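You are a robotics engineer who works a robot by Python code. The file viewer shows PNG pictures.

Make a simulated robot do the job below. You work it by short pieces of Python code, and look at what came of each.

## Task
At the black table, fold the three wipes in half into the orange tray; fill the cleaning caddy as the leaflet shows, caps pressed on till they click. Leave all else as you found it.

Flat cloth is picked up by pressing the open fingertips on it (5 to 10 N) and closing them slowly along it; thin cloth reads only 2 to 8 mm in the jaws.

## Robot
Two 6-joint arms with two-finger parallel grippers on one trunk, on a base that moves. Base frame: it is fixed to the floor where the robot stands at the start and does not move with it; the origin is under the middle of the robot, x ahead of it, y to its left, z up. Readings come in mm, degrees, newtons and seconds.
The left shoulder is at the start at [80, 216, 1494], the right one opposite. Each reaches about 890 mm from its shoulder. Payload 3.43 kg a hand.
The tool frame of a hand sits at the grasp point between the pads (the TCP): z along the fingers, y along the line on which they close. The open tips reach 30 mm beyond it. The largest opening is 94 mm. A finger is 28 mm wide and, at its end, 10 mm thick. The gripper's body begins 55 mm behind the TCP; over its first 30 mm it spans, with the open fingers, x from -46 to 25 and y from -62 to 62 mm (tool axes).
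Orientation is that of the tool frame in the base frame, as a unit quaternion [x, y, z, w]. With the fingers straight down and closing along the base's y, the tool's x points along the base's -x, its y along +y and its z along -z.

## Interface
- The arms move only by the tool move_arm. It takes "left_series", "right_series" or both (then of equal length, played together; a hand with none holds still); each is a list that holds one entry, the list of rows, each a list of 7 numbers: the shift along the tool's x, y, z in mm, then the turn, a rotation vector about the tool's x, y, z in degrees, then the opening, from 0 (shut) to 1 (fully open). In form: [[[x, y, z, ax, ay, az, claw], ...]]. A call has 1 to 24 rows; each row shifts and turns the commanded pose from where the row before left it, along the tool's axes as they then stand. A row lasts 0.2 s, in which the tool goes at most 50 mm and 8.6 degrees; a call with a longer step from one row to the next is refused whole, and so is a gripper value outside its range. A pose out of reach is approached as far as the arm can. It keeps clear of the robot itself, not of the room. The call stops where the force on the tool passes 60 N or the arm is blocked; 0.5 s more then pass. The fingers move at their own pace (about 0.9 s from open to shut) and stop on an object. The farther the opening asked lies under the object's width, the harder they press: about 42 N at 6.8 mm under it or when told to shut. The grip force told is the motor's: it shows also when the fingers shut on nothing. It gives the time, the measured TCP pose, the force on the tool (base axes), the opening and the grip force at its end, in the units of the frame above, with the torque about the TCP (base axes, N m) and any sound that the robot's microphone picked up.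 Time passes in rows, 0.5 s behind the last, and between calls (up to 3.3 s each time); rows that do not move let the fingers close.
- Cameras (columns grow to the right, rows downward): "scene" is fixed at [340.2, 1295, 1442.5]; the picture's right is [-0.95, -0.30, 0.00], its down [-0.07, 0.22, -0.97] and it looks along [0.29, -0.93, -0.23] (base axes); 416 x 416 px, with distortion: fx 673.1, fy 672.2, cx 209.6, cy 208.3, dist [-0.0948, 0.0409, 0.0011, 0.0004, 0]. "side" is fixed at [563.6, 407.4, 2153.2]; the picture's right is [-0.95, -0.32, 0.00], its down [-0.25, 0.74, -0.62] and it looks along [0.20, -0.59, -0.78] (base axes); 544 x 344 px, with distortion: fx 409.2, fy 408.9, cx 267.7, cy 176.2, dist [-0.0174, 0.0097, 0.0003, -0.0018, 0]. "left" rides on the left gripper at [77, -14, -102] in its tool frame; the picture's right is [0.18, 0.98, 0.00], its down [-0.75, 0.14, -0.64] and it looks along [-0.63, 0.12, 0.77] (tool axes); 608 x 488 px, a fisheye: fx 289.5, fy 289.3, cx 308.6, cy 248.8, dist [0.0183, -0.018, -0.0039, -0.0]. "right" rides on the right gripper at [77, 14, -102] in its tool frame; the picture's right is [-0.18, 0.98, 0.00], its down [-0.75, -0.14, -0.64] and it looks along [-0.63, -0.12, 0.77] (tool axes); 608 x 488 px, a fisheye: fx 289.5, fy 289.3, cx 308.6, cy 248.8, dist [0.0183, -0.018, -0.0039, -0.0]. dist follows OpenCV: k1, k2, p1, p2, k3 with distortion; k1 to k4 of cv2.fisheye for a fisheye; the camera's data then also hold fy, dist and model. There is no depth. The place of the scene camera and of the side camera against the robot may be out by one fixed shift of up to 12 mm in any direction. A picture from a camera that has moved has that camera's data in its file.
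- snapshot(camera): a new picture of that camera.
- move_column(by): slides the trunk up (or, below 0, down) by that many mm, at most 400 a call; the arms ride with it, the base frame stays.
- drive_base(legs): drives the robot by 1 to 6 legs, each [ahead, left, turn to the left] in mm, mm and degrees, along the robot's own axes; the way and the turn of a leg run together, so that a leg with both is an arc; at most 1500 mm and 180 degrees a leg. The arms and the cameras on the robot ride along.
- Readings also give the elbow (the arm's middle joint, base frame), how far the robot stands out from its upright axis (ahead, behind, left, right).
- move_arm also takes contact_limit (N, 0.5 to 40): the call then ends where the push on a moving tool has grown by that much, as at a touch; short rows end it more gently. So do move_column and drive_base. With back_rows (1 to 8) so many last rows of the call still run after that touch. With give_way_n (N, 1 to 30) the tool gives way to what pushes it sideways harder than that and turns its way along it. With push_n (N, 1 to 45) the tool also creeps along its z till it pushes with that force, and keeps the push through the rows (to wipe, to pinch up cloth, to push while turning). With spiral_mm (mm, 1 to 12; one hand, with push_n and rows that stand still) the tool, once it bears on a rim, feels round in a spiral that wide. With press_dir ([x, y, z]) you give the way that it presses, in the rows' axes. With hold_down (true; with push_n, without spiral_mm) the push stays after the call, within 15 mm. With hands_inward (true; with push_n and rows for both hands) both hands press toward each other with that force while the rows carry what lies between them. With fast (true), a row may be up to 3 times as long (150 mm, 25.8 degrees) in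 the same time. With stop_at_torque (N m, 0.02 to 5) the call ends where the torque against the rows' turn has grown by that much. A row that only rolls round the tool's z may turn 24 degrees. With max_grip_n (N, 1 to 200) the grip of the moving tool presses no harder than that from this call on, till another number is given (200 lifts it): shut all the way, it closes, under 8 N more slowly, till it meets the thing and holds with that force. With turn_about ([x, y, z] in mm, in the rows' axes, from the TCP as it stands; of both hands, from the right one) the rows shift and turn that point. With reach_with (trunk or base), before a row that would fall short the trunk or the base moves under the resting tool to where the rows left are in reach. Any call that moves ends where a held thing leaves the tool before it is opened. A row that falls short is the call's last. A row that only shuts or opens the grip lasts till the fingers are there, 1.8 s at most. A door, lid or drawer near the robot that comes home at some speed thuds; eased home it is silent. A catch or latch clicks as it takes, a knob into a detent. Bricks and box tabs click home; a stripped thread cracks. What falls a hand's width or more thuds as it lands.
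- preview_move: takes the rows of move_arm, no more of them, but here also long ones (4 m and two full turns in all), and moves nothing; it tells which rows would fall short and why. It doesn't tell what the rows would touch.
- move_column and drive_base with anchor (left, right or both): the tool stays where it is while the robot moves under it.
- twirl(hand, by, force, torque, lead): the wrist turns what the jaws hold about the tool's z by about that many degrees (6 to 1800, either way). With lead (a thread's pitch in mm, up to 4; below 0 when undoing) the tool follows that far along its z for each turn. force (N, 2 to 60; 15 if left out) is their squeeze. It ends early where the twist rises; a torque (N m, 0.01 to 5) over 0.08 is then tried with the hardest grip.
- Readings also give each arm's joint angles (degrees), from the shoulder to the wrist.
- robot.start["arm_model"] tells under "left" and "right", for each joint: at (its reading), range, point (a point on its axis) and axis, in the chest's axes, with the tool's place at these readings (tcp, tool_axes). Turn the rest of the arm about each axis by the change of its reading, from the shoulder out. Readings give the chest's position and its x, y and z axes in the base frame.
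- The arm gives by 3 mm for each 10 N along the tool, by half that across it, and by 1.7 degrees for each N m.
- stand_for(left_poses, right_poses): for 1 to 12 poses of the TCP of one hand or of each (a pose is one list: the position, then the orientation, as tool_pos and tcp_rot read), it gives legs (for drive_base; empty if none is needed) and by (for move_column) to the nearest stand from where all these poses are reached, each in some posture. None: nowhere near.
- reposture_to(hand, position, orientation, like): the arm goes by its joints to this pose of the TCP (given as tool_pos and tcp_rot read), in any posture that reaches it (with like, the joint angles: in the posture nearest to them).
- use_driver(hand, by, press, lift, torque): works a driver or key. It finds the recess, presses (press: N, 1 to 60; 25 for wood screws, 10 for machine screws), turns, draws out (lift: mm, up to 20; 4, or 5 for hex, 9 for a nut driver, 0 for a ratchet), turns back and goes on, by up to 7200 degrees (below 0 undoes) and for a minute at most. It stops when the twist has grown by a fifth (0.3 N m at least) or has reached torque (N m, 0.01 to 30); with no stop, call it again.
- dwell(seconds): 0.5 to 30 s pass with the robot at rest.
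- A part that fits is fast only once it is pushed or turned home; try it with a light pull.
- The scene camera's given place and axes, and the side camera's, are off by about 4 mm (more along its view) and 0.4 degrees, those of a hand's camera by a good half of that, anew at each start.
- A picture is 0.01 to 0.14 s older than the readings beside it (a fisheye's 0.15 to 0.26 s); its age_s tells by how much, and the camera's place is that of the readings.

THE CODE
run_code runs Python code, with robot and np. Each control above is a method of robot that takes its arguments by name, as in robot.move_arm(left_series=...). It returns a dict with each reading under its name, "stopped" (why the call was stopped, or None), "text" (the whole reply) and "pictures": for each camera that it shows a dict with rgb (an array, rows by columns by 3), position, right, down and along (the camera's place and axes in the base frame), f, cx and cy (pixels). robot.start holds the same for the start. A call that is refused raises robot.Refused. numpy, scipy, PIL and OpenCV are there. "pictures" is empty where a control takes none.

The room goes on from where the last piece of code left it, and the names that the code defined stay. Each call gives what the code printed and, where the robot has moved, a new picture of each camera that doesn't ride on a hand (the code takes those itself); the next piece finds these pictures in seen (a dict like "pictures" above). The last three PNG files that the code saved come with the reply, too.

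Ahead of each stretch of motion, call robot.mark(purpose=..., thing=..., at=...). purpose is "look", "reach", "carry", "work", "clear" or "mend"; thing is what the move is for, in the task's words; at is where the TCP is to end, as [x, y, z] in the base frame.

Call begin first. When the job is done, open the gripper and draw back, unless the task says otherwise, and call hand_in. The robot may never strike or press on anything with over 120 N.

Request:
begin()

```text
The code runs in /workdir/runs/start0.
t: 0.0
left_tool_pos: [546.7, 91.4, 955.0]
left_tcp_rot: [0.0, 1.0, 0.001, 0.0]
left_force: [0.0, 0.0, 0.0]
left_torque: [0.0, 0.0, 0.0]
left_grip_width: 94.0
left_gripper_force: 0.0
left_joint angles: [-14.9, 20.8, 0.0, 74.5, -0.1, -95.3, 14.9]
left_elbow: [238.0, 174.0, 1168.0]
right_tool_pos: [392.6, -323.6, 1016.1]
right_tcp_rot: [0.0, 1.0, 0.0, 0.0]
right_force: [0.0, 0.0, 0.0]
right_torque: [0.0, 0.0, 0.0]
right_grip_width: 94.0
right_gripper_force: 0.0
right_joint angles: [19.1, -2.1, 0.0, 115.3, 0.0, -113.2, -19.0]
right_elbow: [103.0, -223.0, 1130.0]
trunk travel left (down, up): [-825.0, 15.0]
robot x, y, heading: [1.0, -0.3, 0.4]
stands out: [590.0, 330.0, 300.0, 380.0]
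chest position: [0.3, -0.1, 1493.5]
chest axes: [[1.0, 0.0, -0.0002], [0.0, 1.0, 0.0], [0.0002, 0.0, 1.0]]
at 0 s; pictures: scene, side
```

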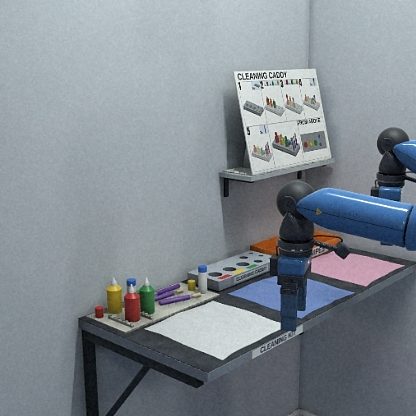

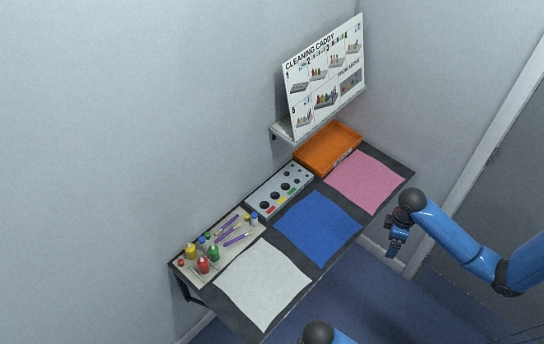

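```python
from PIL import Image
import cv2, os
print(robot.start.keys())
print(robot.start['text'])
print(robot.start['arm_model'])
P={}
for c in ['scene','side','left','right']:
    r=robot.snapshot(camera=c)
    p=r['pictures'][c]; P[c]=p
    print(c,{k:v for k,v in p.items() if k!='rgb'})
def save(p,name,crop=None,s=1):
    im=Image.fromarray(p['rgb'] if isinstance(p,dict) else p)
    if crop: im=im.crop(crop)
    if s!=1: im=im.resize((int(im.width*s),int(im.height*s)),Image.BICUBIC)
    im.save(name)
save(P['left'],'l.png',s=2);save(P['right'],'r.png',s=2);save(P['side'],'s.png',(150,0,430,344),4)
print(os.getcwd())
```

```text
dict_keys(['stopped', 'text', 't', 'left_tool_pos', 'left_tcp_rot', 'left_force', 'left_torque', 'left_grip_width', 'left_gripper_force', 'left_joint angles', 'left_elbow', 'right_tool_pos', 'right_tcp_rot', 'right_force', 'right_torque', 'right_grip_width', 'right_gripper_force', 'right_joint angles', 'right_elbow', 'trunk travel left (down, up)', 'robot x, y, heading', 'stands out', 'chest position', 'chest axes', 'pictures', 'arm_model'])
t: 0.0
left_tool_pos: [546.7, 91.4, 955.0]
left_tcp_rot: [0.0, 1.0, 0.001, 0.0]
left_force: [0.0, 0.0, 0.0]
left_torque: [0.0, 0.0, 0.0]
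left_grip_width: 94.0
left_gripper_force: 0.0
left_joint angles: [-14.9, 20.8, 0.0, 74.5, -0.1, -95.3, 14.9]
left_elbow: [238.0, 174.0, 1168.0]
right_tool_pos: [392.6, -323.6, 1016.1]
right_tcp_rot: [0.0, 1.0, 0.0, 0.0]
right_force: [0.0, 0.0, 0.0]
right_torque: [0.0, 0.0, 0.0]
right_grip_width: 94.0
right_gripper_force: 0.0
right_joint angles: [19.1, -2.1, 0.0, 115.3, 0.0, -113.2, -19.0]
right_elbow: [103.0, -223.0, 1130.0]
trunk travel left (down, up): [-825.0, 15.0]
robot x, y, heading: [1.0, -0.3, 0.4]
stands out: [590.0, 330.0, 300.0, 380.0]
chest position: [0.3, -0.1, 1493.5]
chest axes: [[1.0, 0.0, -0.0002], [0.0, 1.0, 0.0], [0.0002, 0.0, 1.0]]
{'left': {'at': [-14.93, 20.8, 0.0, 74.48, -0.05, -95.3, 14.95], 'range': [[-107.0, 107.0], [-66.0, 124.0], [0.0, 0.0], [2.0, 147.0], [-164.0, 164.0], [-115.0, 115.0], [-172.0, 172.0]], 'point': [[79.7, 215.7, 102.1], [79.7, 215.7, 0.2], [117.0, 205.7, -101.4], [237.5, 173.6, -325.4], [338.6, 146.7, -352.9], [546.4, 91.3, -333.0], [546.3, 91.3, -403.0]], 'axis': [[-0.0002, 0.0, 1.0], [-0.2576, -0.9662, 0.0], [0.0, 0.0, 0.0], [-0.2576, -0.9662, 0.0], [-0.9621, 0.2565, -0.0921], [-0.2575, -0.9663, -0.0009], [0.0001, -0.001, 1.0]], 'slides': [False, False, False, False, False, False, False], 'tcp': [546.3, 91.5, -538.0], 'tool_axes': [[-1.0, -0.0004, 0.0001], [-0.0004, 1.0, 0.001], [-0.0001, 0.001, -1.0]]}, 'right': {'at': [19.05, -2.05, 0.0, 115.28, 0.0, -113.2, -19.01], 'range': [[-107.0, 107.0], [-66.0, 124.0], [0.0, 0.0], [2.0, 147.0], [-164.0, 164.0], [-115.0, 115.0], [-172.0, 172.0]], 'point': [[79.7, -215.6, 102.1], [79.7, -215.6, 0.2], [76.0, -214.3, -108.4], [102.5, -223.4, -363.3], [204.5, -258.7, -357.2], [392.1, -323.4, -272.0], [392.1, -323.5, -342.0]], 'axis': [[0.0002, 0.0, -1.0], [-0.3264, -0.9452, 0.0], [0.0,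 0.0, 0.0], [-0.3264, -0.9452, 0.0], [0.8685, -0.3, 0.3946], [-0.3265, -0.9452, 0.0], [0.0006, -0.0003, -1.0]], 'slides': [False, False, False, False, False, False, False], 'tcp': [392.2, -323.5, -477.0], 'tool_axes': [[-1.0, 0.0009, -0.0006], [0.0009, 1.0, -0.0003], [0.0006, -0.0003, -1.0]]}}
scene {'position': array([ 340.2, 1295. , 1442.5]), 'right': array([-0.9544, -0.2986,  0.    ]), 'down': array([-0.0686,  0.2192, -0.9733]), 'along': array([ 0.2906, -0.9289, -0.2297]), 'f': 673.1, 'cx': 209.6, 'cy': 208.3, 'fy': 672.2, 'dist': array([-0.0948,  0.0409,  0.0011,  0.0004,  0.    ]), 'model': 'radial', 'age_s': 0.135}
side {'position': array([ 563.6,  407.4, 2153.2]), 'right': array([-0.9476, -0.3195,  0.    ]), 'down': array([-0.2505,  0.7431, -0.6206]), 'along': array([ 0.1983, -0.588 , -0.7842]), 'f': 409.2, 'cx': 267.7, 'cy': 176.2, 'fy': 408.9, 'dist': array([-0.0174,  0.0097,  0.0003, -0.0018,  0.    ]), 'model': 'radial', 'age_s': 0.137}
left {'position': array([ 469.9,   76.8, 1055.9]), 'right': array([-0.1855,  0.9826,  0.0018]), 'down': array([0.754 , 0.1411, 0.6416]), 'along': array([ 0.6302,  0.1203, -0.7671]), 'f': 289.5, 'cx': 308.6, 'cy': 248.8, 'fy': 289.3, 'dist': array([ 0.0183, -0.018 , -0.0039, -0.    ]), 'model': 'fisheye', 'age_s': 0.157}
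right {'position': array([ 315.6, -308.5, 1117.8]), 'right': array([1.839e-01, 9.829e-01, 4.000e-04]), 'down': array([ 0.7536, -0.1413,  0.642 ]), 'along': array([ 0.6311, -0.1178, -0.7668]), 'f': 289.5, 'cx': 308.6, 'cy': 248.8, 'fy': 289.3, 'dist': array([ 0.0183, -0.018 , -0.0039, -0.    ]), 'model': 'fisheye', 'age_s': 0.178}
/workdir/runs/start0
at 0 s; pictures: l.png, r.png, s.png
```

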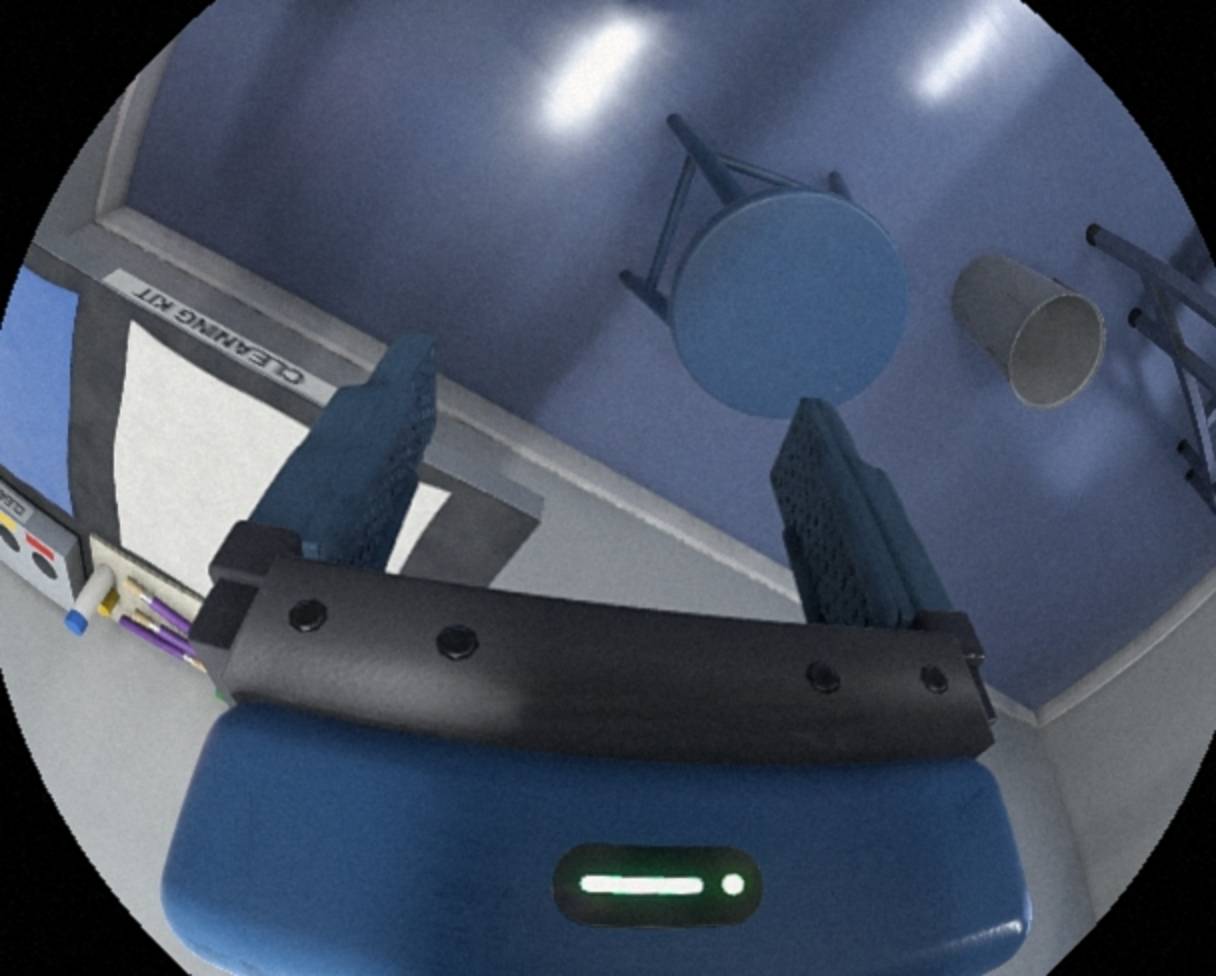

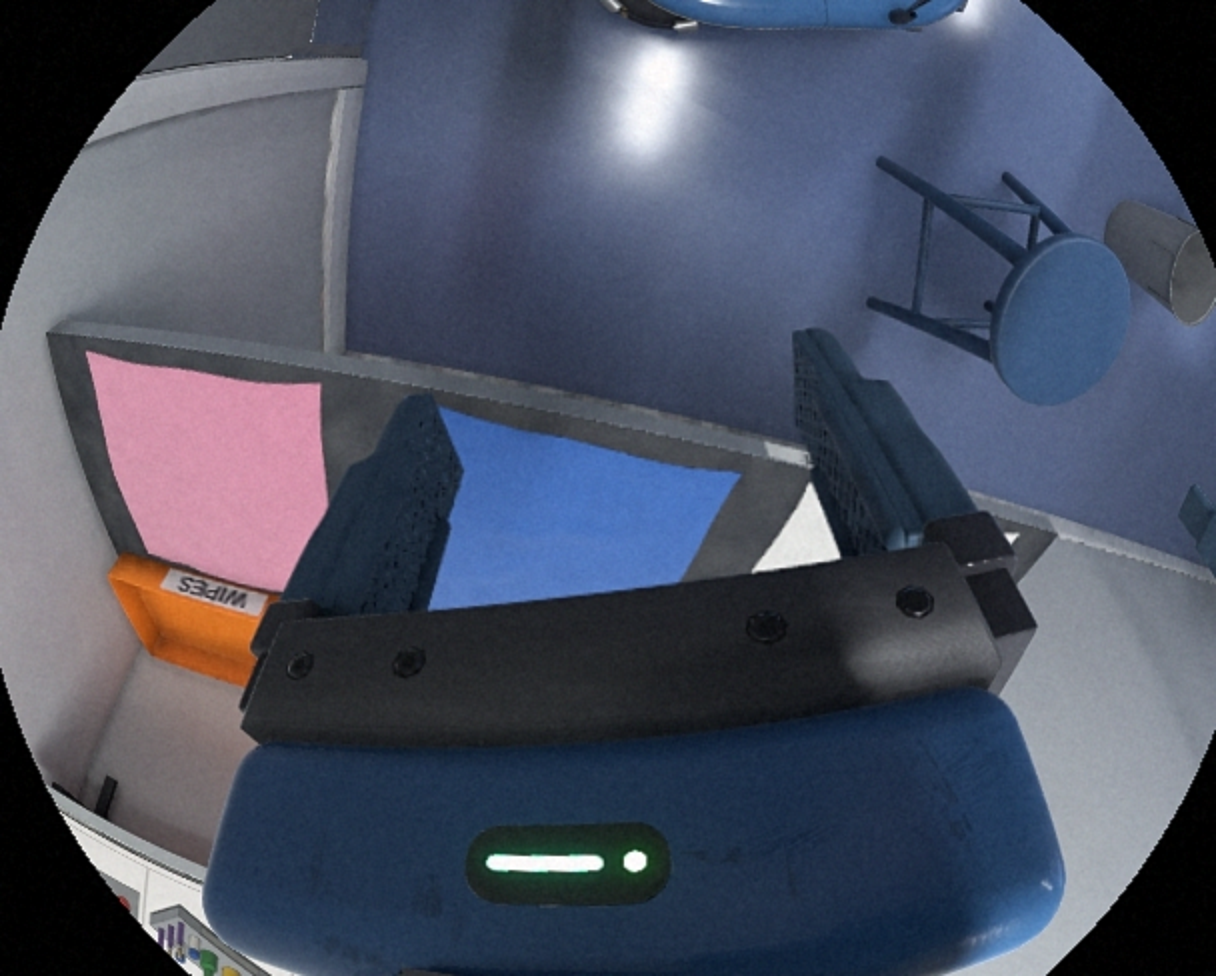

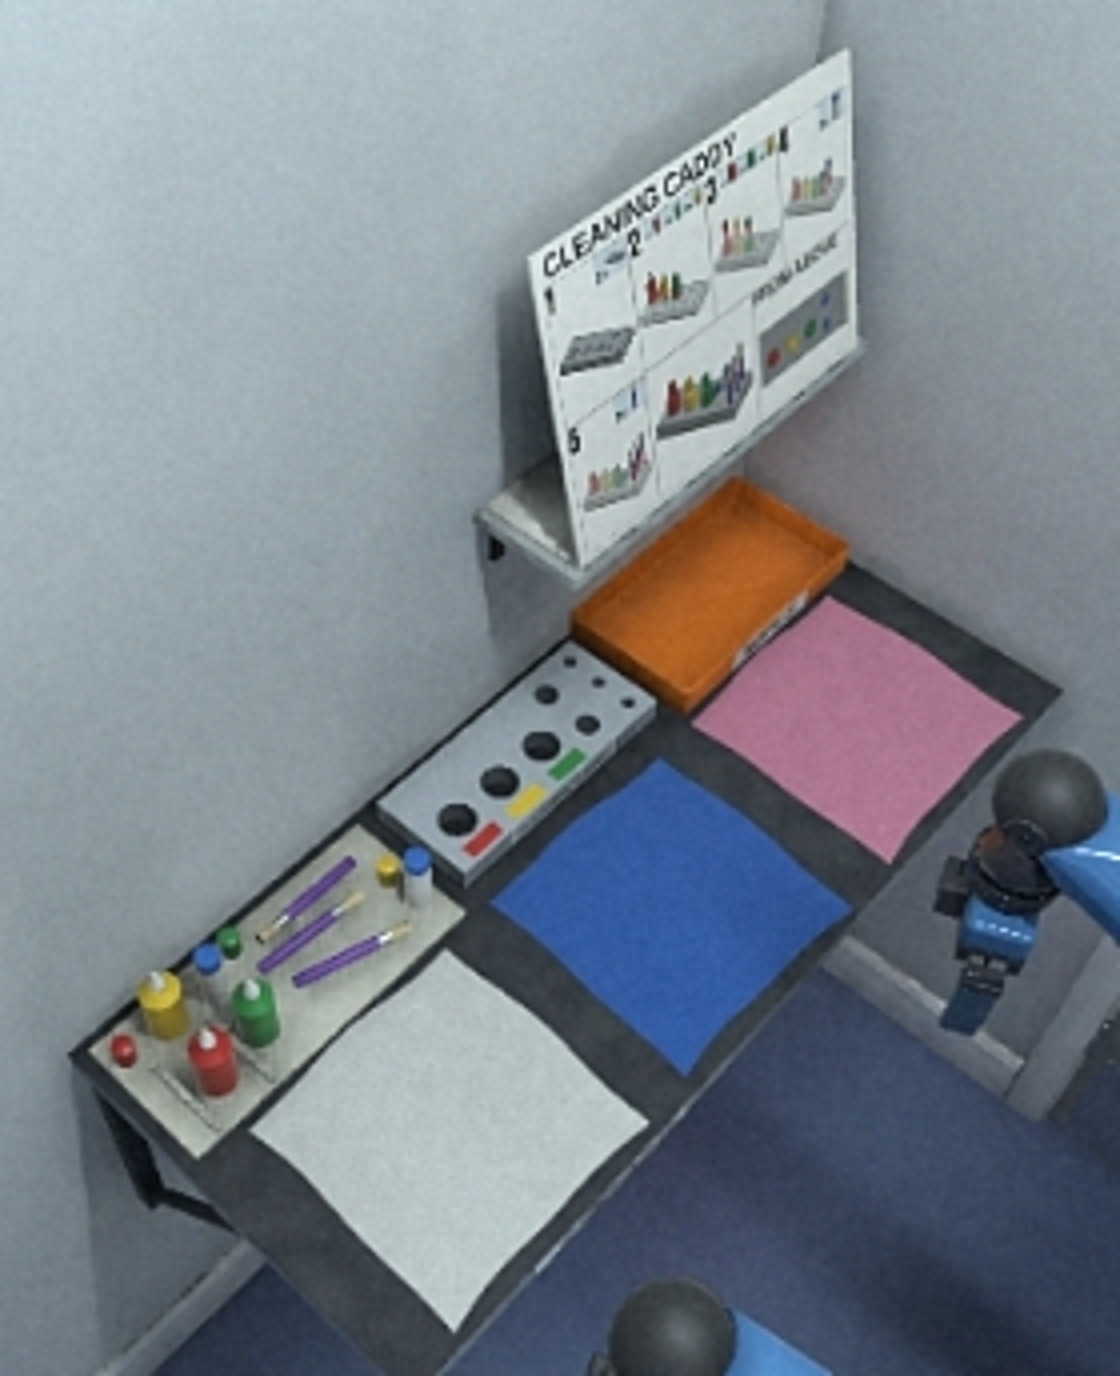

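```python
def snap(c,n=1):
    ps=[robot.snapshot(camera=c)['pictures'][c] for i in range(n)]
    p=dict(ps[-1]); p['rgb']=np.mean([q['rgb'].astype(float) for q in ps],0).round().astype(np.uint8)
    return p
def Kd(p):
    return np.array([[p['f'],0,p['cx']],[0,p['fy'],p['cy']],[0,0,1.]]),np.array(p['dist'],float)
def Rc(p): return np.array([p['right'],p['down'],p['along']],float)
def ray(p,uv):
    K,d=Kd(p); uv=np.array(uv,float).reshape(-1,1,2)
    if p['model']=='fisheye':
        x=(uv[:,0,0]-K[0,2])/K[0,0]; y=(uv[:,0,1]-K[1,2])/K[1,1]
        td=np.hypot(x,y); t=td.copy()
        for i in range(20):
            f=t*(1+d[0]*t**2+d[1]*t**4+d[2]*t**6+d[3]*t**8)-td
            df=1+3*d[0]*t**2+5*d[1]*t**4+7*d[2]*t**6+9*d[3]*t**8
            t=t-f/df
        s=np.sin(t)/np.maximum(td,1e-9)
        v=np.c_[x*s,y*s,np.cos(t)]
    else:
        n=cv2.undistortPoints(uv,K,d)[:,0]; v=np.c_[n,np.ones(len(n))]
    v=v@Rc(p); return v/np.linalg.norm(v,axis=1)[:,None]
def proj(p,X):
    K,d=Kd(p); X=np.array(X,float).reshape(-1,3); c=(X-p['position'])@Rc(p).T
    if p['model']=='fisheye':
        r=np.hypot(c[:,0],c[:,1]); t=np.arctan2(r,c[:,2]); td=t*(1+d[0]*t**2+d[1]*t**4+d[2]*t**6+d[3]*t**8)
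        s=td/np.maximum(r,1e-9)
        return np.c_[K[0,0]*c[:,0]*s+K[0,2],K[1,1]*c[:,1]*s+K[1,2]]
    return cv2.projectPoints(c,np.zeros(3),np.zeros(3),K,d)[0][:,0]
def onz(p,uv,z):
    v=ray(p,uv); t=(z-p['position'][2])/v[:,2]; return p['position']+v*t[:,None]
def tri(obs):
    A=np.zeros((3,3));b=np.zeros(3);L=[]
    for p,uv in obs:
        v=ray(p,uv)[0];M=np.eye(3)-np.outer(v,v);A+=M;b+=M@p['position'];L.append((M,p['position']))
    X=np.linalg.solve(A,b); return X,[np.linalg.norm(M@(X-o)) for M,o in L]
np.set_printoptions(precision=1,suppress=True,linewidth=150)
P0={c:snap(c,12) for c in ['scene','side','left','right']}
save(P0['scene'],'a.png',(210,55,345,190),8)
save(P0['scene'],'b.png',(70,220,416,400),4)
save(P0['side'],'c.png',(160,160,330,320),7)
```

```text
at 0 s; pictures: a.png, b.png, c.png
```

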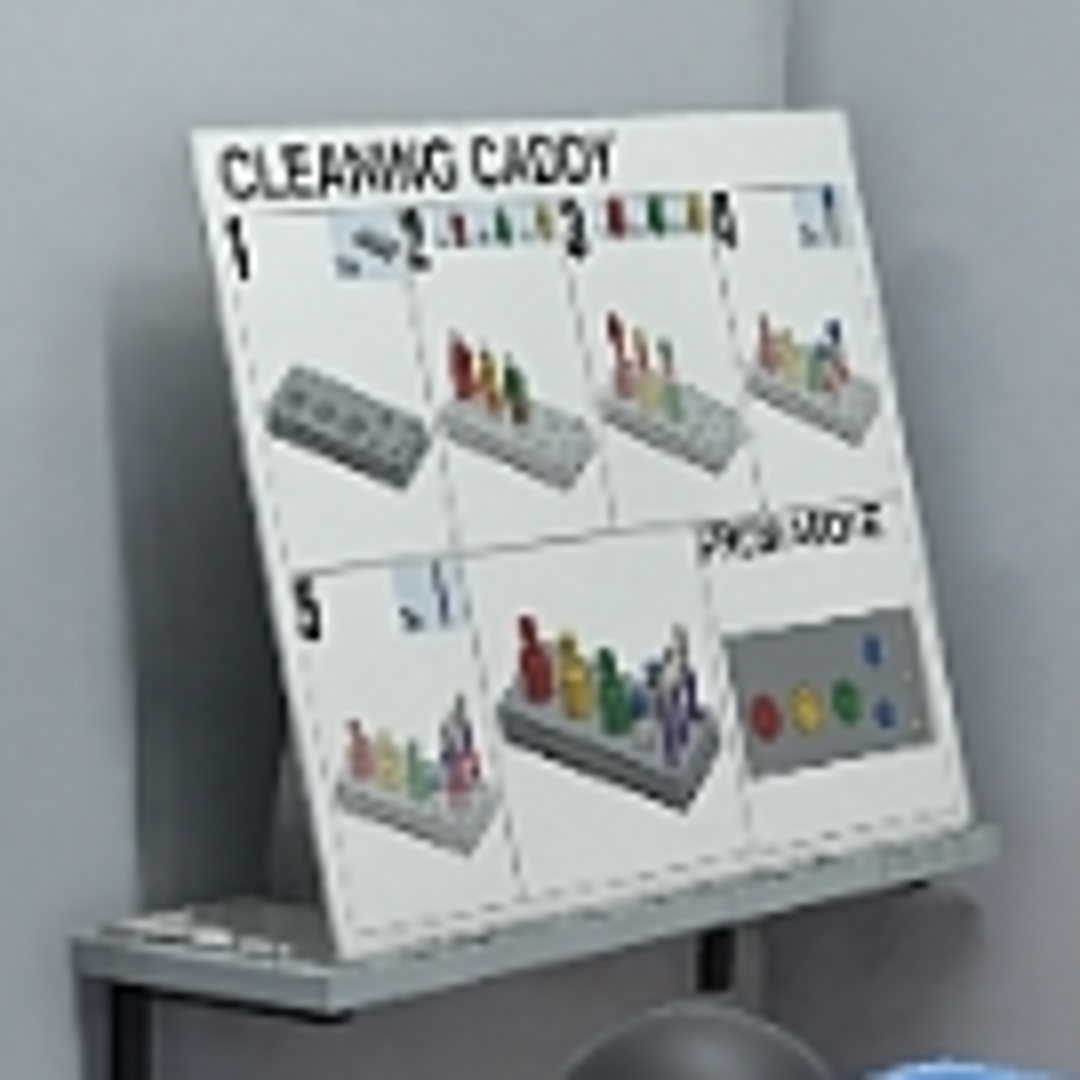

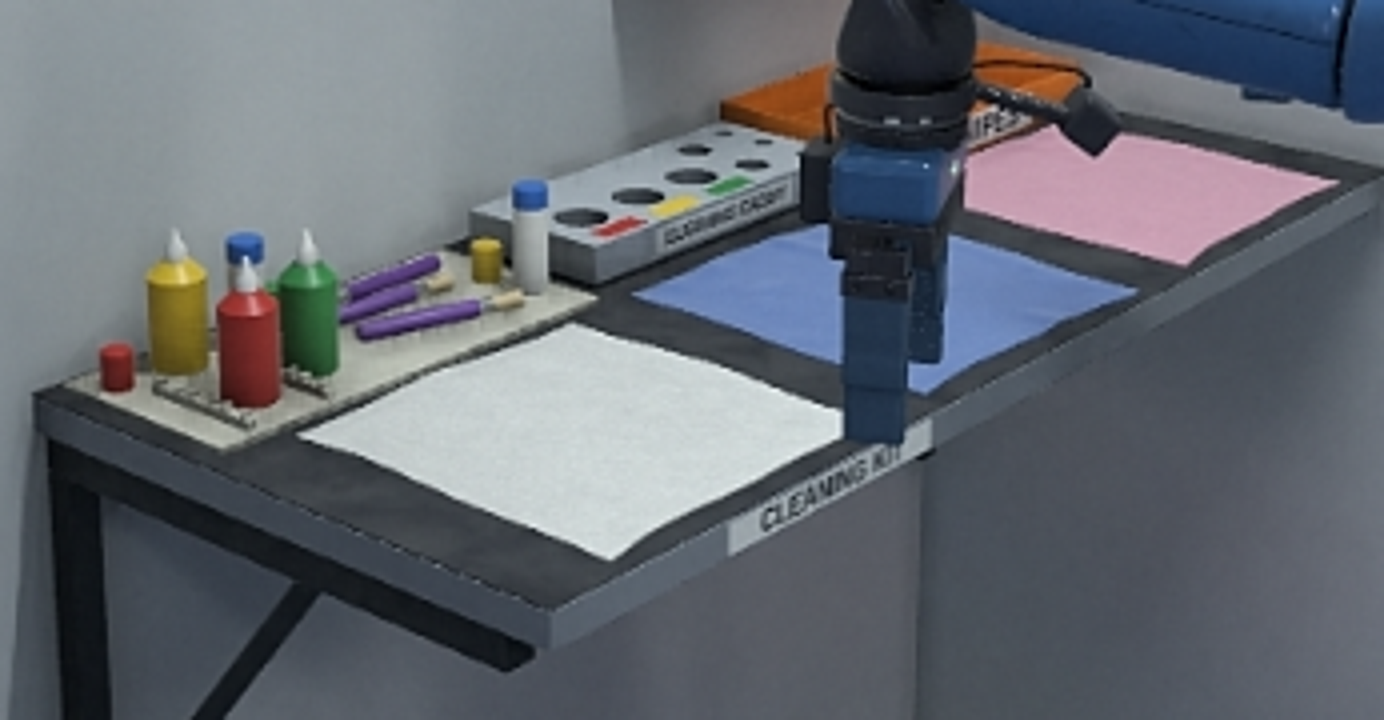

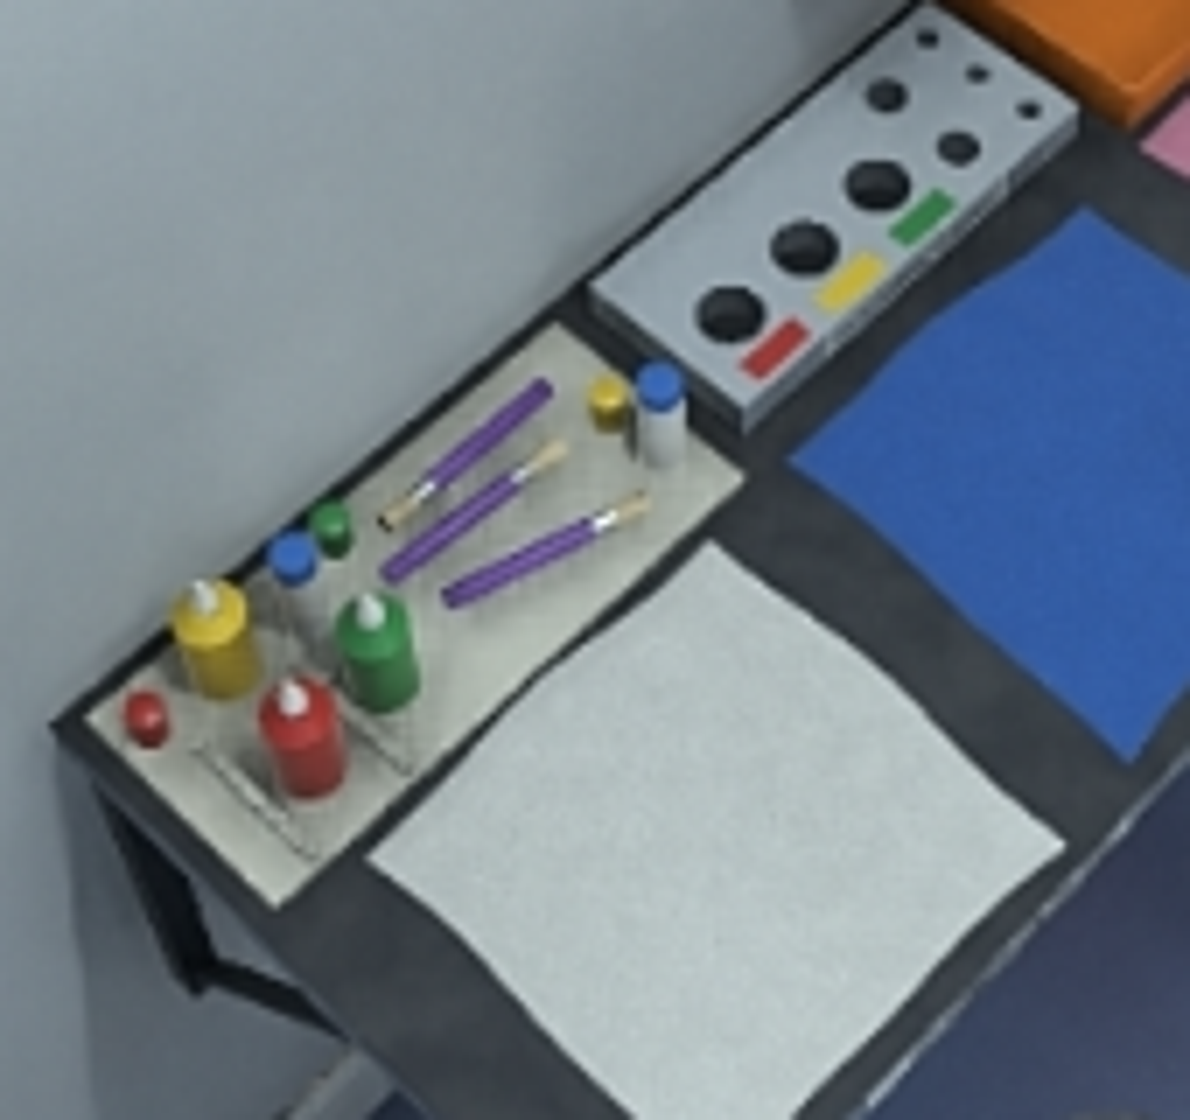

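```python
def uc(xy,o,s): return (np.array(xy,float)+0.5)/s-0.5+np.array(o)
sb=lambda *xy: (P0['scene'],uc(xy,(70,220),4))
ss=lambda *xy: (P0['side'],uc(xy,(150,0),4))
sc=lambda *xy: (P0['side'],uc(xy,(160,160),7))
sa=lambda *xy: (P0['scene'],uc(xy,(210,55),8))
rr=lambda *xy: (P0['right'],uc(xy,(0,0),2))
ll=lambda *xy: (P0['left'],uc(xy,(0,0),2))
pts={'tabBL':[sb(35,394),ss(70,1055)],
'tabFL':[sb(552,614),ll(541,520),rr(1056,533)],
'tabFR':[ss(1062,690),rr(48,334)],
'wBL':[sb(298,434),ss(250,1131)],'wBR':[sb(574,324),ss(446,950)],'wFL':[sb(612,559),ss(455,1332),ll(452,492)],'wFR':[ss(648,1124),ll(132,320),rr(809,482)],
'bBL':[sb(632,294),ss(491,903)],'bFR':[sb(1138,290),ss(850,910)],'bFL':[sb(924,393),ss(686,1075),rr(741,474),ll(78,293)],
'pFR':[sb(1340,183),ss(1022,717),rr(86,351)],'pFL':[sb(1186,264),ss(891,863),rr(321,383)],
'redtip':[sb(247,257),sc(290,683)],'yeltip':[sb(176,229),sc(200,582)],'grntip':[sb(306,229),sc(368,596)],
'tube1':[sb(530,185),sc(660,380)],'tube2':[sb(245,238),sc(291,550)],
'capR':[sb(116,348),sc(143,708)],'capY':[sb(486,243),sc(606,392)],
'hR':[sb(580,217),sc(730,314)],'hY':[sb(638,196),sc(805,248)],'hG':[sb(691,177),sc(878,185)],'hT1':[sb(752,164),sc(958,148)],'hT2':[sb(695,149),sc(887,96)],
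'hb1':[sb(724,133),sc(927,38)],'hb2':[sb(763,142),sc(977,74)],
'cadFL':[sb(597,250),sc(745,407)],'cadBL':[sb(471,210),sc(590,287)],
'trayBL':[sb(721,103),ss(573,613)],
'leafTL':[sa(190,130),ss(528,257)],'leafTR':[sa(845,112),ss(850,48)],'leafBL':[sa(340,958),ss(582,568)],'leafBR':[sa(972,825),ss(858,345)],
'shelfFL':[sa(330,980),ss(580,580)],'shelfBL':[sa(72,938),ss(475,514)],
}
X={}
for k,o in pts.items():
    X[k],e=tri(o); print(k,X[k],np.array(e))
```

```text
tabBL [1128.9 -117.   783.2] [0.7 0.7]
tabFL [725.6  71.5 780. ] [5.1 3.6 4. ]
tabFR [ 309.7 -875.   748.4] [2.6 2.6]
wBL [ 942.1 -100.1  787.9] [0.4 0.4]
wBR [ 838.1 -328.4  787. ] [0. 0.]
wFL [711.1  11.7 788. ] [3.2 5.1 7.6]
wFR [ 609.1 -215.7  778.6] [6.7 3.1 4.4]
bBL [ 814.4 -390.2  788.9] [0.9 0.9]
bFR [ 481.  -491.9  791.9] [0.2 0.2]
bFL [ 588.7 -269.1  785.2] [6.  6.7 5.2 7.1]
pFR [ 350.8 -784.3  785.8] [4.6 5.  9.1]
pFL [ 451.1 -550.6  791.3] [2.9 6.9 9.2]
redtip [ 988.4 -136.5  883.7] [0.6 0.6]
yeltip [1054.3 -173.9  882.6] [0.2 0.2]
grntip [ 971.6 -192.   885.3] [1.3 1.3]
tube1 [ 881.3 -369.6  867.8] [1. 1.]
tube2 [1024.4 -212.8  866.8] [0.2 0.2]
capR [1076.3 -128.4  816.5] [0.7 0.7]
capY [ 918.7 -383.3  817.5] [0.4 0.4]
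hR [ 871.1 -453.7  818.4] [1.1 1.1]
hY [ 844.7 -510.6  818.8] [0.6 0.6]
hG [ 819.  -567.5  818.2] [1.1 1.1]
hT1 [ 781.9 -607.6  819.7] [0.9 0.9]
hT2 [ 833.  -632.   819.5] [0.8 0.8]
hb1 [ 823.2 -684.3  818. ] [0.6 0.6]
hb2 [ 786.8 -665.5  819.5] [1. 1.]
cadFL [ 843.3 -400.3  814.6] [0.3 0.3]
cadBL [ 951.8 -446.4  817.9] [0.3 0.3]
trayBL [ 839.6 -746.2  823.8] [2.2 2.2]
leafTL [ 859.2 -597.7 1385.4] [1.8 1.8]
leafTR [ 680.7 -978.1 1385.1] [2.6 2.6]
leafBL [ 791.9 -566.9 1092.2] [2.3 2.3]
leafBR [ 614.4 -950.8 1092.1] [2.1 2.1]
shelfFL [ 792.1 -558.  1085.7] [3.5 3.5]
shelfBL [ 904.7 -605.7 1086.8] [2. 2.]
at 0 s; pictures: none, as the robot has not moved
```

```python
d=X['leafTL']-X['leafTR']; print(np.degrees(np.arctan2(d[1],d[0]))-90)
d=X['hR']-X['hG']; print(np.degrees(np.arctan2(d[1],d[0]))-90)
TH=np.radians(-24.9)
def setTH(th):
    global TH,U,V,Z,RT
    TH=th;U=np.array([np.cos(TH),np.sin(TH),0]);V=np.array([-np.sin(TH),np.cos(TH),0]);Z=np.array([0,0,1.]);RT=np.c_[U,V,Z]
setTH(TH)
toT=lambda x: np.array(x,float)@RT
toB=lambda t: np.array(t,float)@RT.T
for k in X: print(k,toT(X[k]))
def top(p,z,ur,vr,res=1.0,name=None,grid=50):
    # up = +u, left = +v
    us=np.arange(ur[1],ur[0],-res);vs=np.arange(vr[1],vr[0],-res)
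    uu,vv=np.meshgrid(us,vs,indexing='ij')
    Xs=toB(np.c_[uu.ravel(),vv.ravel(),np.full(uu.size,z)])
    q=proj(p,Xs).astype(np.float32).reshape(uu.shape+(2,))
    im=cv2.remap(p['rgb'],q[...,0],q[...,1],cv2.INTER_CUBIC).copy()
    if grid:
        ov=im.copy()
        for u in range(int(np.ceil(ur[0]/grid))*grid,int(ur[1])+1,grid):
            y=int(round((ur[1]-u)/res)); cv2.line(ov,(0,y),(im.shape[1],y),(0,255,255),1); cv2.putText(im,str(u),(2,y-2),0,0.45,(255,255,0),1);cv2.putText(ov,str(u),(2,y-2),0,0.45,(255,255,0),1)
        for v in range(int(np.ceil(vr[0]/grid))*grid,int(vr[1])+1,grid):
            x=int(round((vr[1]-v)/res)); cv2.line(ov,(x,0),(x,im.shape[0]),(0,255,255),1); cv2.putText(im,str(v),(x+2,12),0,0.45,(255,255,0),1);cv2.putText(ov,str(v),(x+2,12),0,0.45,(255,255,0),1)
        im=cv2.addWeighted(im,0.7,ov,0.3,0)
    if name: Image.fromarray(im).save(name)
    return im
top(P0['side'],787,(550,1150),(-750,450),0.8,'a.png');top(P0['right'],785,(550,1150),(-750,450),0.8,'b.png');
```

```text
-25.143535941519275
-24.605723759695195
tabBL [1073.2  369.2  783.2]
tabFL [628.1 370.3 780. ]
tabFR [ 649.3 -663.2  748.4]
wBL [896.7 305.8 787.9]
wBR [898.5  55.  787. ]
wFL [640. 310. 788.]
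wFR [643.3  60.8 778.6]
bBL [903.  -11.1 788.9]
bFR [ 643.4 -243.7  791.9]
bFL [647.3   3.8 785.2]
pFR [ 648.4 -563.7  785.8]
pFL [ 641.  -309.5  791.3]
redtip [954.  292.3 883.7]
yeltip [1029.5  286.2  882.6]
grntip [962.1 234.9 885.3]
tube1 [955.   35.8 867.8]
tube2 [1018.8  238.2  866.8]
capR [1030.3  336.7  816.5]
capY [994.6  39.1 817.5]
hR [981.2 -44.7 818.4]
hY [ 981.1 -107.5  818.8]
hG [ 981.8 -169.9  818.2]
hT1 [ 965.1 -221.9  819.7]
hT2 [1021.6 -222.5  819.5]
hb1 [1034.8 -274.1  818. ]
hb2 [ 993.9 -272.3  819.5]
cadFL [933.4  -8.  814.6]
cadBL [1051.3   -4.2  817.9]
trayBL [1075.7 -323.4  823.8]
leafTL [1031.  -180.4 1385.4]
leafTR [1029.2 -600.5 1385.1]
leafBL [ 957.  -180.8 1092.2]
leafBR [ 957.6 -603.7 1092.1]
shelfFL [ 953.4 -172.6 1085.7]
shelfBL [1075.6 -168.5 1086.8]
at 0 s; pictures: a.png, b.png
```

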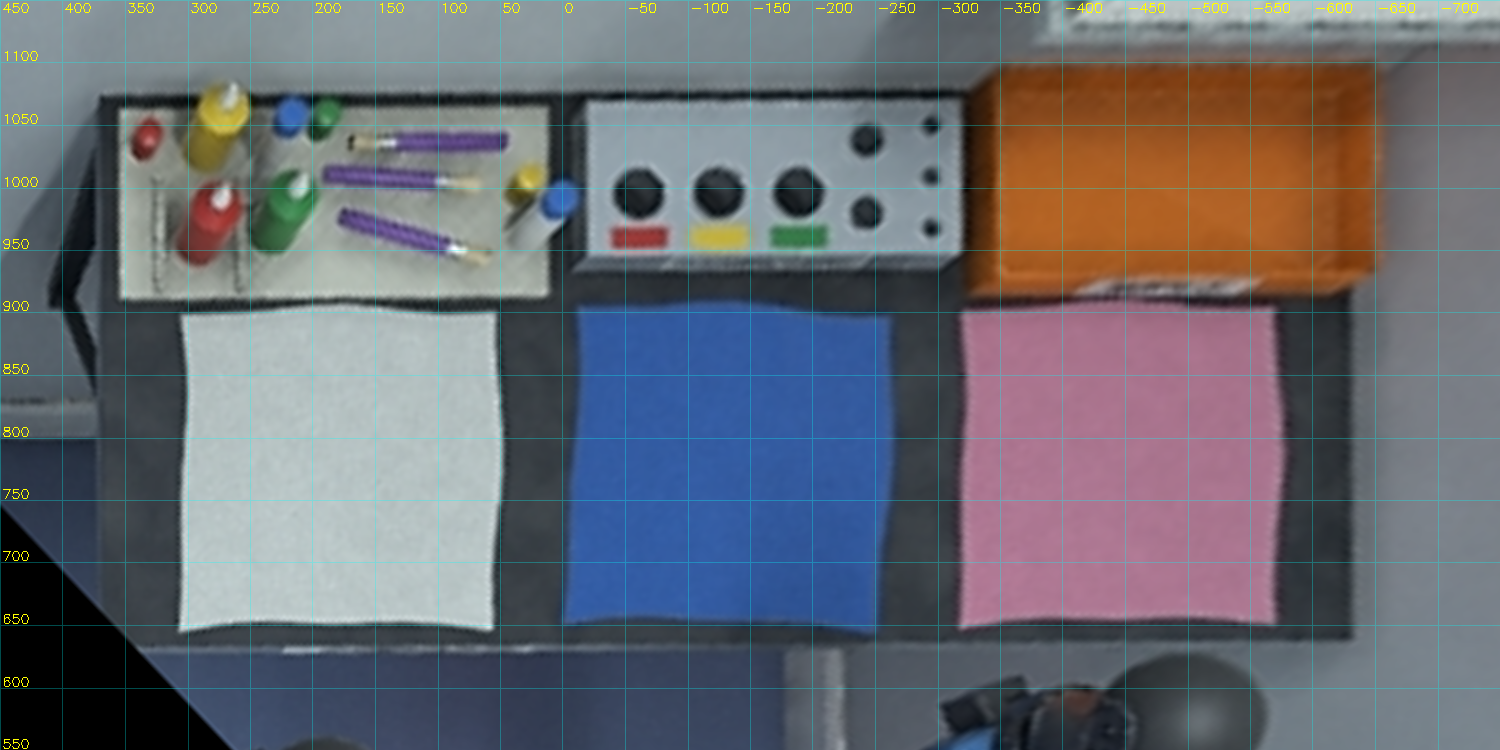

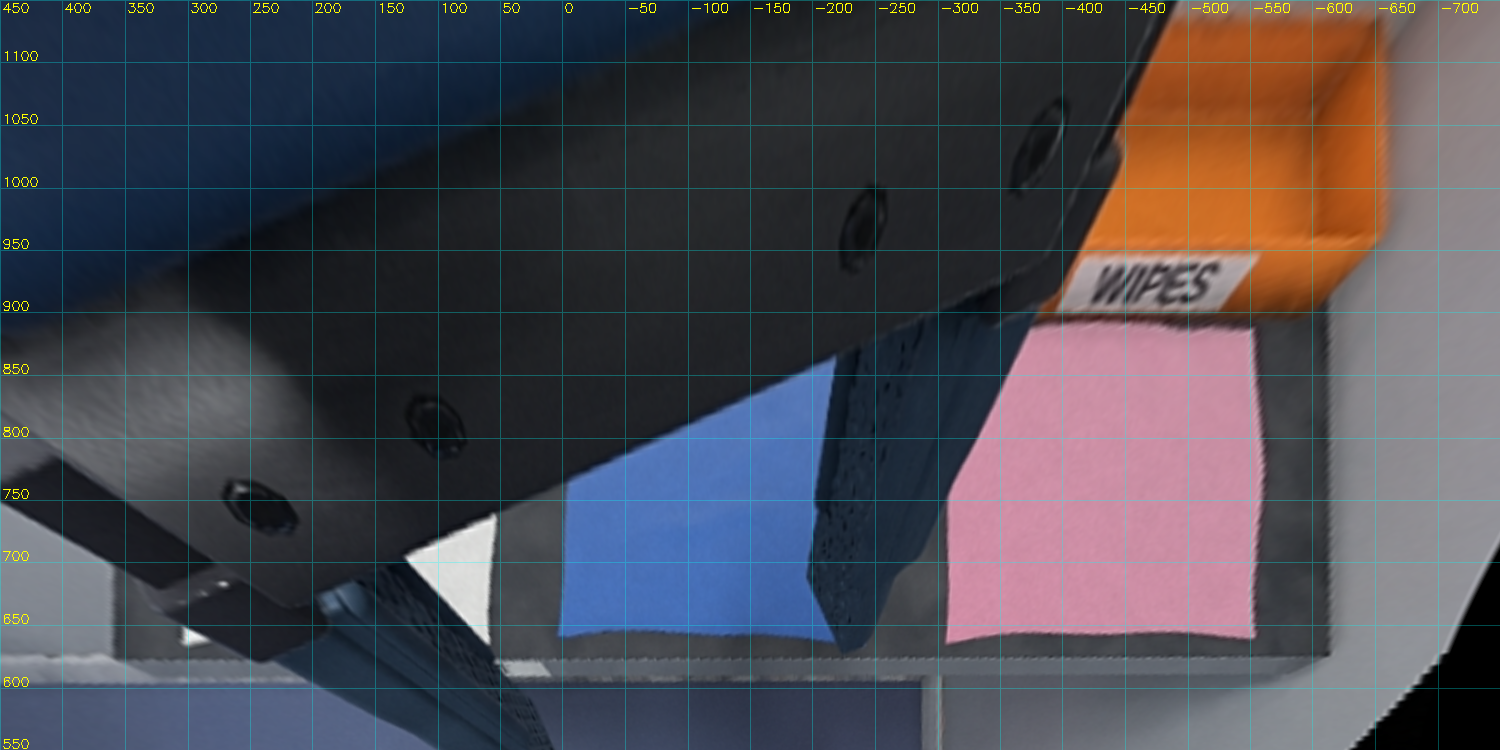

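```python
print('stool',toT(tri([ll(790,302),rr(1062,320)])[0]), tri([ll(790,302),rr(1062,320)]))
print('stool feet',toT(onz(P0['left'],[uc(x,(0,0),2) for x in [(672,118),(625,275),(835,175)]],0)))
print('corner',toT(onz(P0['left'],[uc(x,(0,0),2) for x in [(125,205),(170,45),(790,570),(1035,705)]],0)))
print('rwall',toT(onz(P0['right'],[uc(x,(0,0),2) for x in [(346,350),(350,200),(362,92)]],0)))
print('base front',toT(onz(P0['right'],[uc(x,(0,0),2) for x in [(780,28),(900,28)]],200)),onz(P0['right'],[uc(x,(0,0),2) for x in [(780,28),(900,28)]],200))
print('wall corner top',toT(tri([sa(790,100),ss(822,50)])[0]))
from scipy.spatial.transform import Rotation as Rot, Slerp
from scipy.optimize import least_squares
AM=robot.start['arm_model']
def fk(h,q,full=False):
    m=AM[h];R=np.eye(3);t=np.zeros(3);pts=[]
    for i in range(7):
        a=np.array(m['axis'][i],float);p=np.array(m['point'][i],float)
        pts.append(R@p+t)
        if np.linalg.norm(a)<.5: continue
        Ri=Rot.from_rotvec(a/np.linalg.norm(a)*np.radians(q[i]-m['at'][i])).as_matrix()
        t=R@(p-Ri@p)+t;R=R@Ri
    tcp=R@np.array(m['tcp'])+t;A=R@np.array(m['tool_axes']).T
    return (tcp,A,pts) if full else (tcp,A)
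def ik(h,pos,Rm,chest,q0=None):
    # chest=(pos,R)
    cp,cR=chest;pl=cR.T@(np.array(pos)-cp);Rl=cR.T@Rm
    m=AM[h];idx=[0,1,3,4,5,6];rg=np.array(m['range'])[idx]
    q0=np.array(m['at'] if q0 is None else q0,float)
    def f(x):
        q=np.zeros(7);q[idx]=x;t,A=fk(h,q)
        return np.r_[t-pl,200*Rot.from_matrix(A@Rl.T).as_rotvec()]
    s=least_squares(f,np.clip(q0[idx],rg[:,0]+.01,rg[:,1]-.01),bounds=(rg[:,0],rg[:,1]),xtol=1e-5,ftol=1e-6)
    q=np.zeros(7);q[idx]=s.x
    return q,np.linalg.norm(s.fun)
for h in ['left','right']: print(fk(h,AM[h]['at'],True))
save(P0['left'],'a.png',(0,220,150,360),7)
```

```text
stool [464.8 565.5 425.4] (array([659.7, 317.3, 425.4]), [np.float64(2.059012221196911), np.float64(2.0590122211969537)])
stool feet [[374.1 368.8   0. ]
 [661.7 478.2   0. ]
 [263.4 659.3   0. ]]
corner [[1055.8 -601.7    0. ]
 [ 672.6 -624.     0. ]
 [1045.4 1320.2    0. ]
 [ 997.4 3255.6    0. ]]
rwall [[1052.9 -613.6    0. ]
 [ 707.2 -619.3    0. ]
 [ 483.4 -621.1    0. ]]
base front [[239.2  51.5 200. ]
 [151.  228.7 200. ]] [[238.7 -54.  200. ]
 [233.2 143.9 200. ]]
wall corner top [1039.9 -573.7 1390.1]
(array([ 546.3,   91.5, -538. ]), array([[-1., -0., -0.],
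       [-0.,  1.,  0.],
       [ 0.,  0., -1.]]), [array([ 79.7, 215.7, 102.1]), array([ 79.7, 215.7,   0.2]), array([ 117. ,  205.7, -101.4]), array([ 237.5,  173.6, -325.4]), array([ 338.6,  146.7, -352.9]), array([ 546.4,   91.3, -333. ]), array([ 546.3,   91.3, -403. ])])
(array([ 392.2, -323.5, -477. ]), array([[-1.,  0.,  0.],
       [ 0.,  1., -0.],
       [-0., -0., -1.]]), [array([  79.7, -215.6,  102.1]), array([  79.7, -215.6,    0.2]), array([  76. , -214.3, -108.4]), array([ 102.5, -223.4, -363.3]), array([ 204.5, -258.7, -357.2]), array([ 392.1, -323.4, -272. ]), array([ 392.1, -323.5, -342. ])])
at 0 s; pictures: a.png
```

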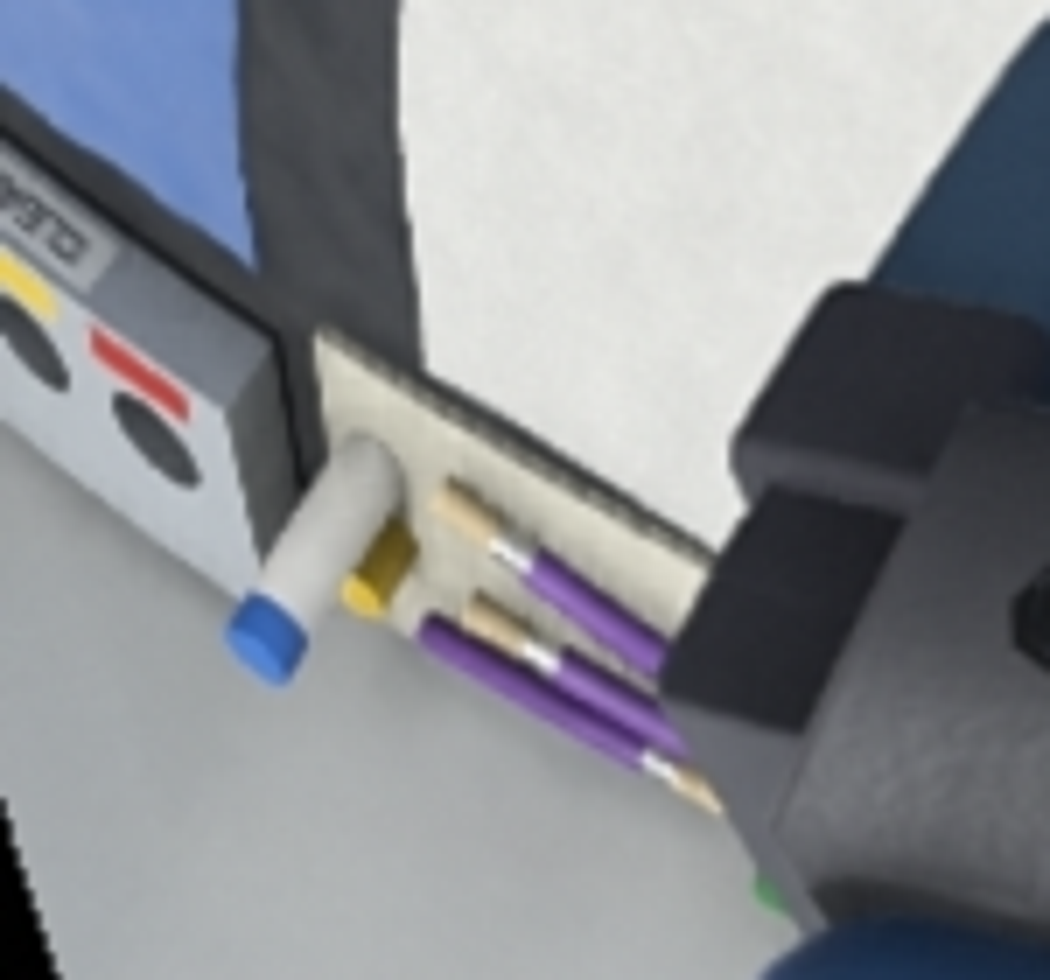

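```python
for k,o in {'wFR':[ll(132,320),rr(809,482)],'bFL':[rr(741,474),ll(78,293)],'tabFL':[ll(541,520),rr(1056,533)],'wFL':[ll(452,492),rr(1019,534)]}.items():
    x,e=tri(o);print(k,toT(x),np.array(e))
l7=lambda *xy: (P0['left'],uc(xy,(0,220),7))
pts2={k:list(v) for k,v in pts.items()}
pts2['hR'].append(l7(156,440));pts2['cadFL'].append(l7(228,412));pts2['tube1'].append(l7(262,648));pts2['capY'].append(l7(362,597))
pts2['pBR']=[ss(830,597),rr(148,553)]
pts2['trayFR']=[ss(849,549),rr(109,574)]
pts2['trayBR']=[ss(737,478),rr(153,656)]
pts2['matFR']=[sb(598,297),sc(745,477),l7(316,332)]
def adj(p,d):
    q=dict(p);R=Rot.from_rotvec(np.radians(d[3:6])).as_matrix()
    q['position']=p['position']+d[:3]
    for k in ['right','down','along']: q[k]=R@p[k]
    return q
names=['scene','side','left','right'];keys=list(pts2)
flat=['tabBL','tabFL','tabFR','wBL','wBR','wFL','wFR','bBL','bFR','bFL','pFR','pFL','pBR']
X0=np.array([tri(pts2[k])[0] for k in keys])
def res(x):
    sh=x[:3];D=x[3:27].reshape(4,6);zt=x[27];Xs=x[28:].reshape(-1,3)
    C={id(P0[n]):adj(P0[n],D[i]+(np.r_[sh,0,0,0] if i<2 else 0)) for i,n in enumerate(names)}
    r=[sh/8,(D[:2,:3]/3).ravel(),(D[:2,3:]/.3).ravel(),(D[2:,:3]/1.8).ravel(),(D[2:,3:]/.18).ravel()]
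    for k,Xk in zip(keys,Xs):
        for p,uv in pts2[k]: r.append((proj(C[id(p)],Xk)[0]-uv)/0.6)
        if k in flat: r.append([(Xk[2]-zt-(0 if k[:3]=='tab' else 2))/1.])
    return np.concatenate(r)
s=least_squares(res,np.r_[np.zeros(27),778,X0.ravel()],loss='soft_l1')
print(s.cost,s.x[:3],s.x[27]);print(np.round(s.x[3:27].reshape(4,6),2).tolist())
DC={n:s.x[3:27].reshape(4,6)[i]+(np.r_[s.x[:3],0,0,0] if i<2 else 0) for i,n in enumerate(names)}
XB=dict(zip(keys,s.x[28:].reshape(-1,3)))
for k in keys: print(k,toT(XB[k]))
```

```text
wFR [641.3  64.  777.3] [1.1 1.1]
bFL [645.7   7.  778.8] [0.1 0.1]
tabFL [630.9 375.4 772.2] [0.5 0.5]
wFL [640.1 314.5 777.4] [0.1 0.1]
10.64013159172592 [ 0.9  4.6 -7.8] 776.7067579667442
[[-0.09, 0.42, -0.02, 0.15, -0.1, -0.14], [0.21, 0.14, -0.79, 0.17, 0.14, 0.05], [-0.18, -0.05, -0.41, -0.0, -0.04, -0.06], [0.13, -0.15, 0.74, 0.09, -0.04, 0.07]]
tabBL [1064.5  377.6  776.6]
tabFL [628.4 373.8 775.7]
tabFR [ 633.6 -620.9  776.6]
wBL [890.4 313.1 778.9]
wBR [891.1  63.5 778.6]
wFL [638.7 313.8 779. ]
wFR [640.6  64.7 778.6]
bBL [896.9  -3.6 778.8]
bFR [ 638.8 -238.8  778.9]
bFL [645.5   7.6 779.1]
pFR [ 645.  -559.3  778.5]
pFL [ 640.2 -308.5  778.8]
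redtip [947.  299.9 875.4]
yeltip [1021.9  293.8  874.4]
grntip [955.3 242.7 876.7]
tube1 [949.6  42.3 855.5]
tube2 [1011.3  245.9  858.4]
capR [1022.6  344.6  808.8]
capY [987.2  47.7 808.2]
hR [974.6 -37.3 808.7]
hY [974.4 -99.7 808.8]
hG [ 975.2 -162.1  807.9]
hT1 [ 958.6 -214.2  809.1]
hT2 [1014.8 -214.6  809.1]
hb1 [1027.9 -266.2  807.4]
hb2 [ 987.4 -264.6  808.8]
cadFL [925.    2.8 808.3]
cadBL [1043.8    3.9  808.6]
trayBL [1069.1 -315.2  813. ]
leafTL [1025.6 -174.4 1373.9]
leafTR [1025.  -596.3 1371.9]
leafBL [ 951.4 -174.  1081.1]
leafBR [ 952.7 -598.4 1079. ]
shelfFL [ 948.1 -165.5 1074.7]
shelfBL [1069.2 -161.2 1076. ]
pBR [ 895.4 -557.8  778.9]
trayFR [ 905.7 -600.3  816.5]
trayBR [1065.8 -599.5  818.2]
matFR [906.   21.6 781.3]
at 0 s; pictures: none, as the robot has not moved
```

```python
setTH(np.radians(-24.7))
def cal(p,c):
    return adj(p,DC[c]) if c in('scene','side') else p
S0=cal(P0['side'],'side');C0=cal(P0['scene'],'scene')
top(S0,779,(600,1120),(-680,400),0.75,'a.png');top(S0,817,(850,1120),(-680,50),0.5,'b.png');
for k in ['tabBL','tabFL','tabFR','shelfFL','shelfBL','leafBR','trayBL','trayFR','trayBR']: print(k,toT(XB[k]))
save(P0['scene'],'c.png',(200,140,416,300),6)
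```

```text
tabBL [1065.8  373.9  776.6]
tabFL [629.7 371.6 775.7]
tabFR [ 631.4 -623.1  776.6]
shelfFL [ 947.5 -168.8 1074.7]
shelfBL [1068.6 -164.9 1076. ]
leafBR [ 950.6 -601.7 1079. ]
trayBL [1068.  -318.9  813. ]
trayFR [ 903.6 -603.5  816.5]
trayBR [1063.7 -603.2  818.2]
at 0 s; pictures: a.png, b.png, c.png
```

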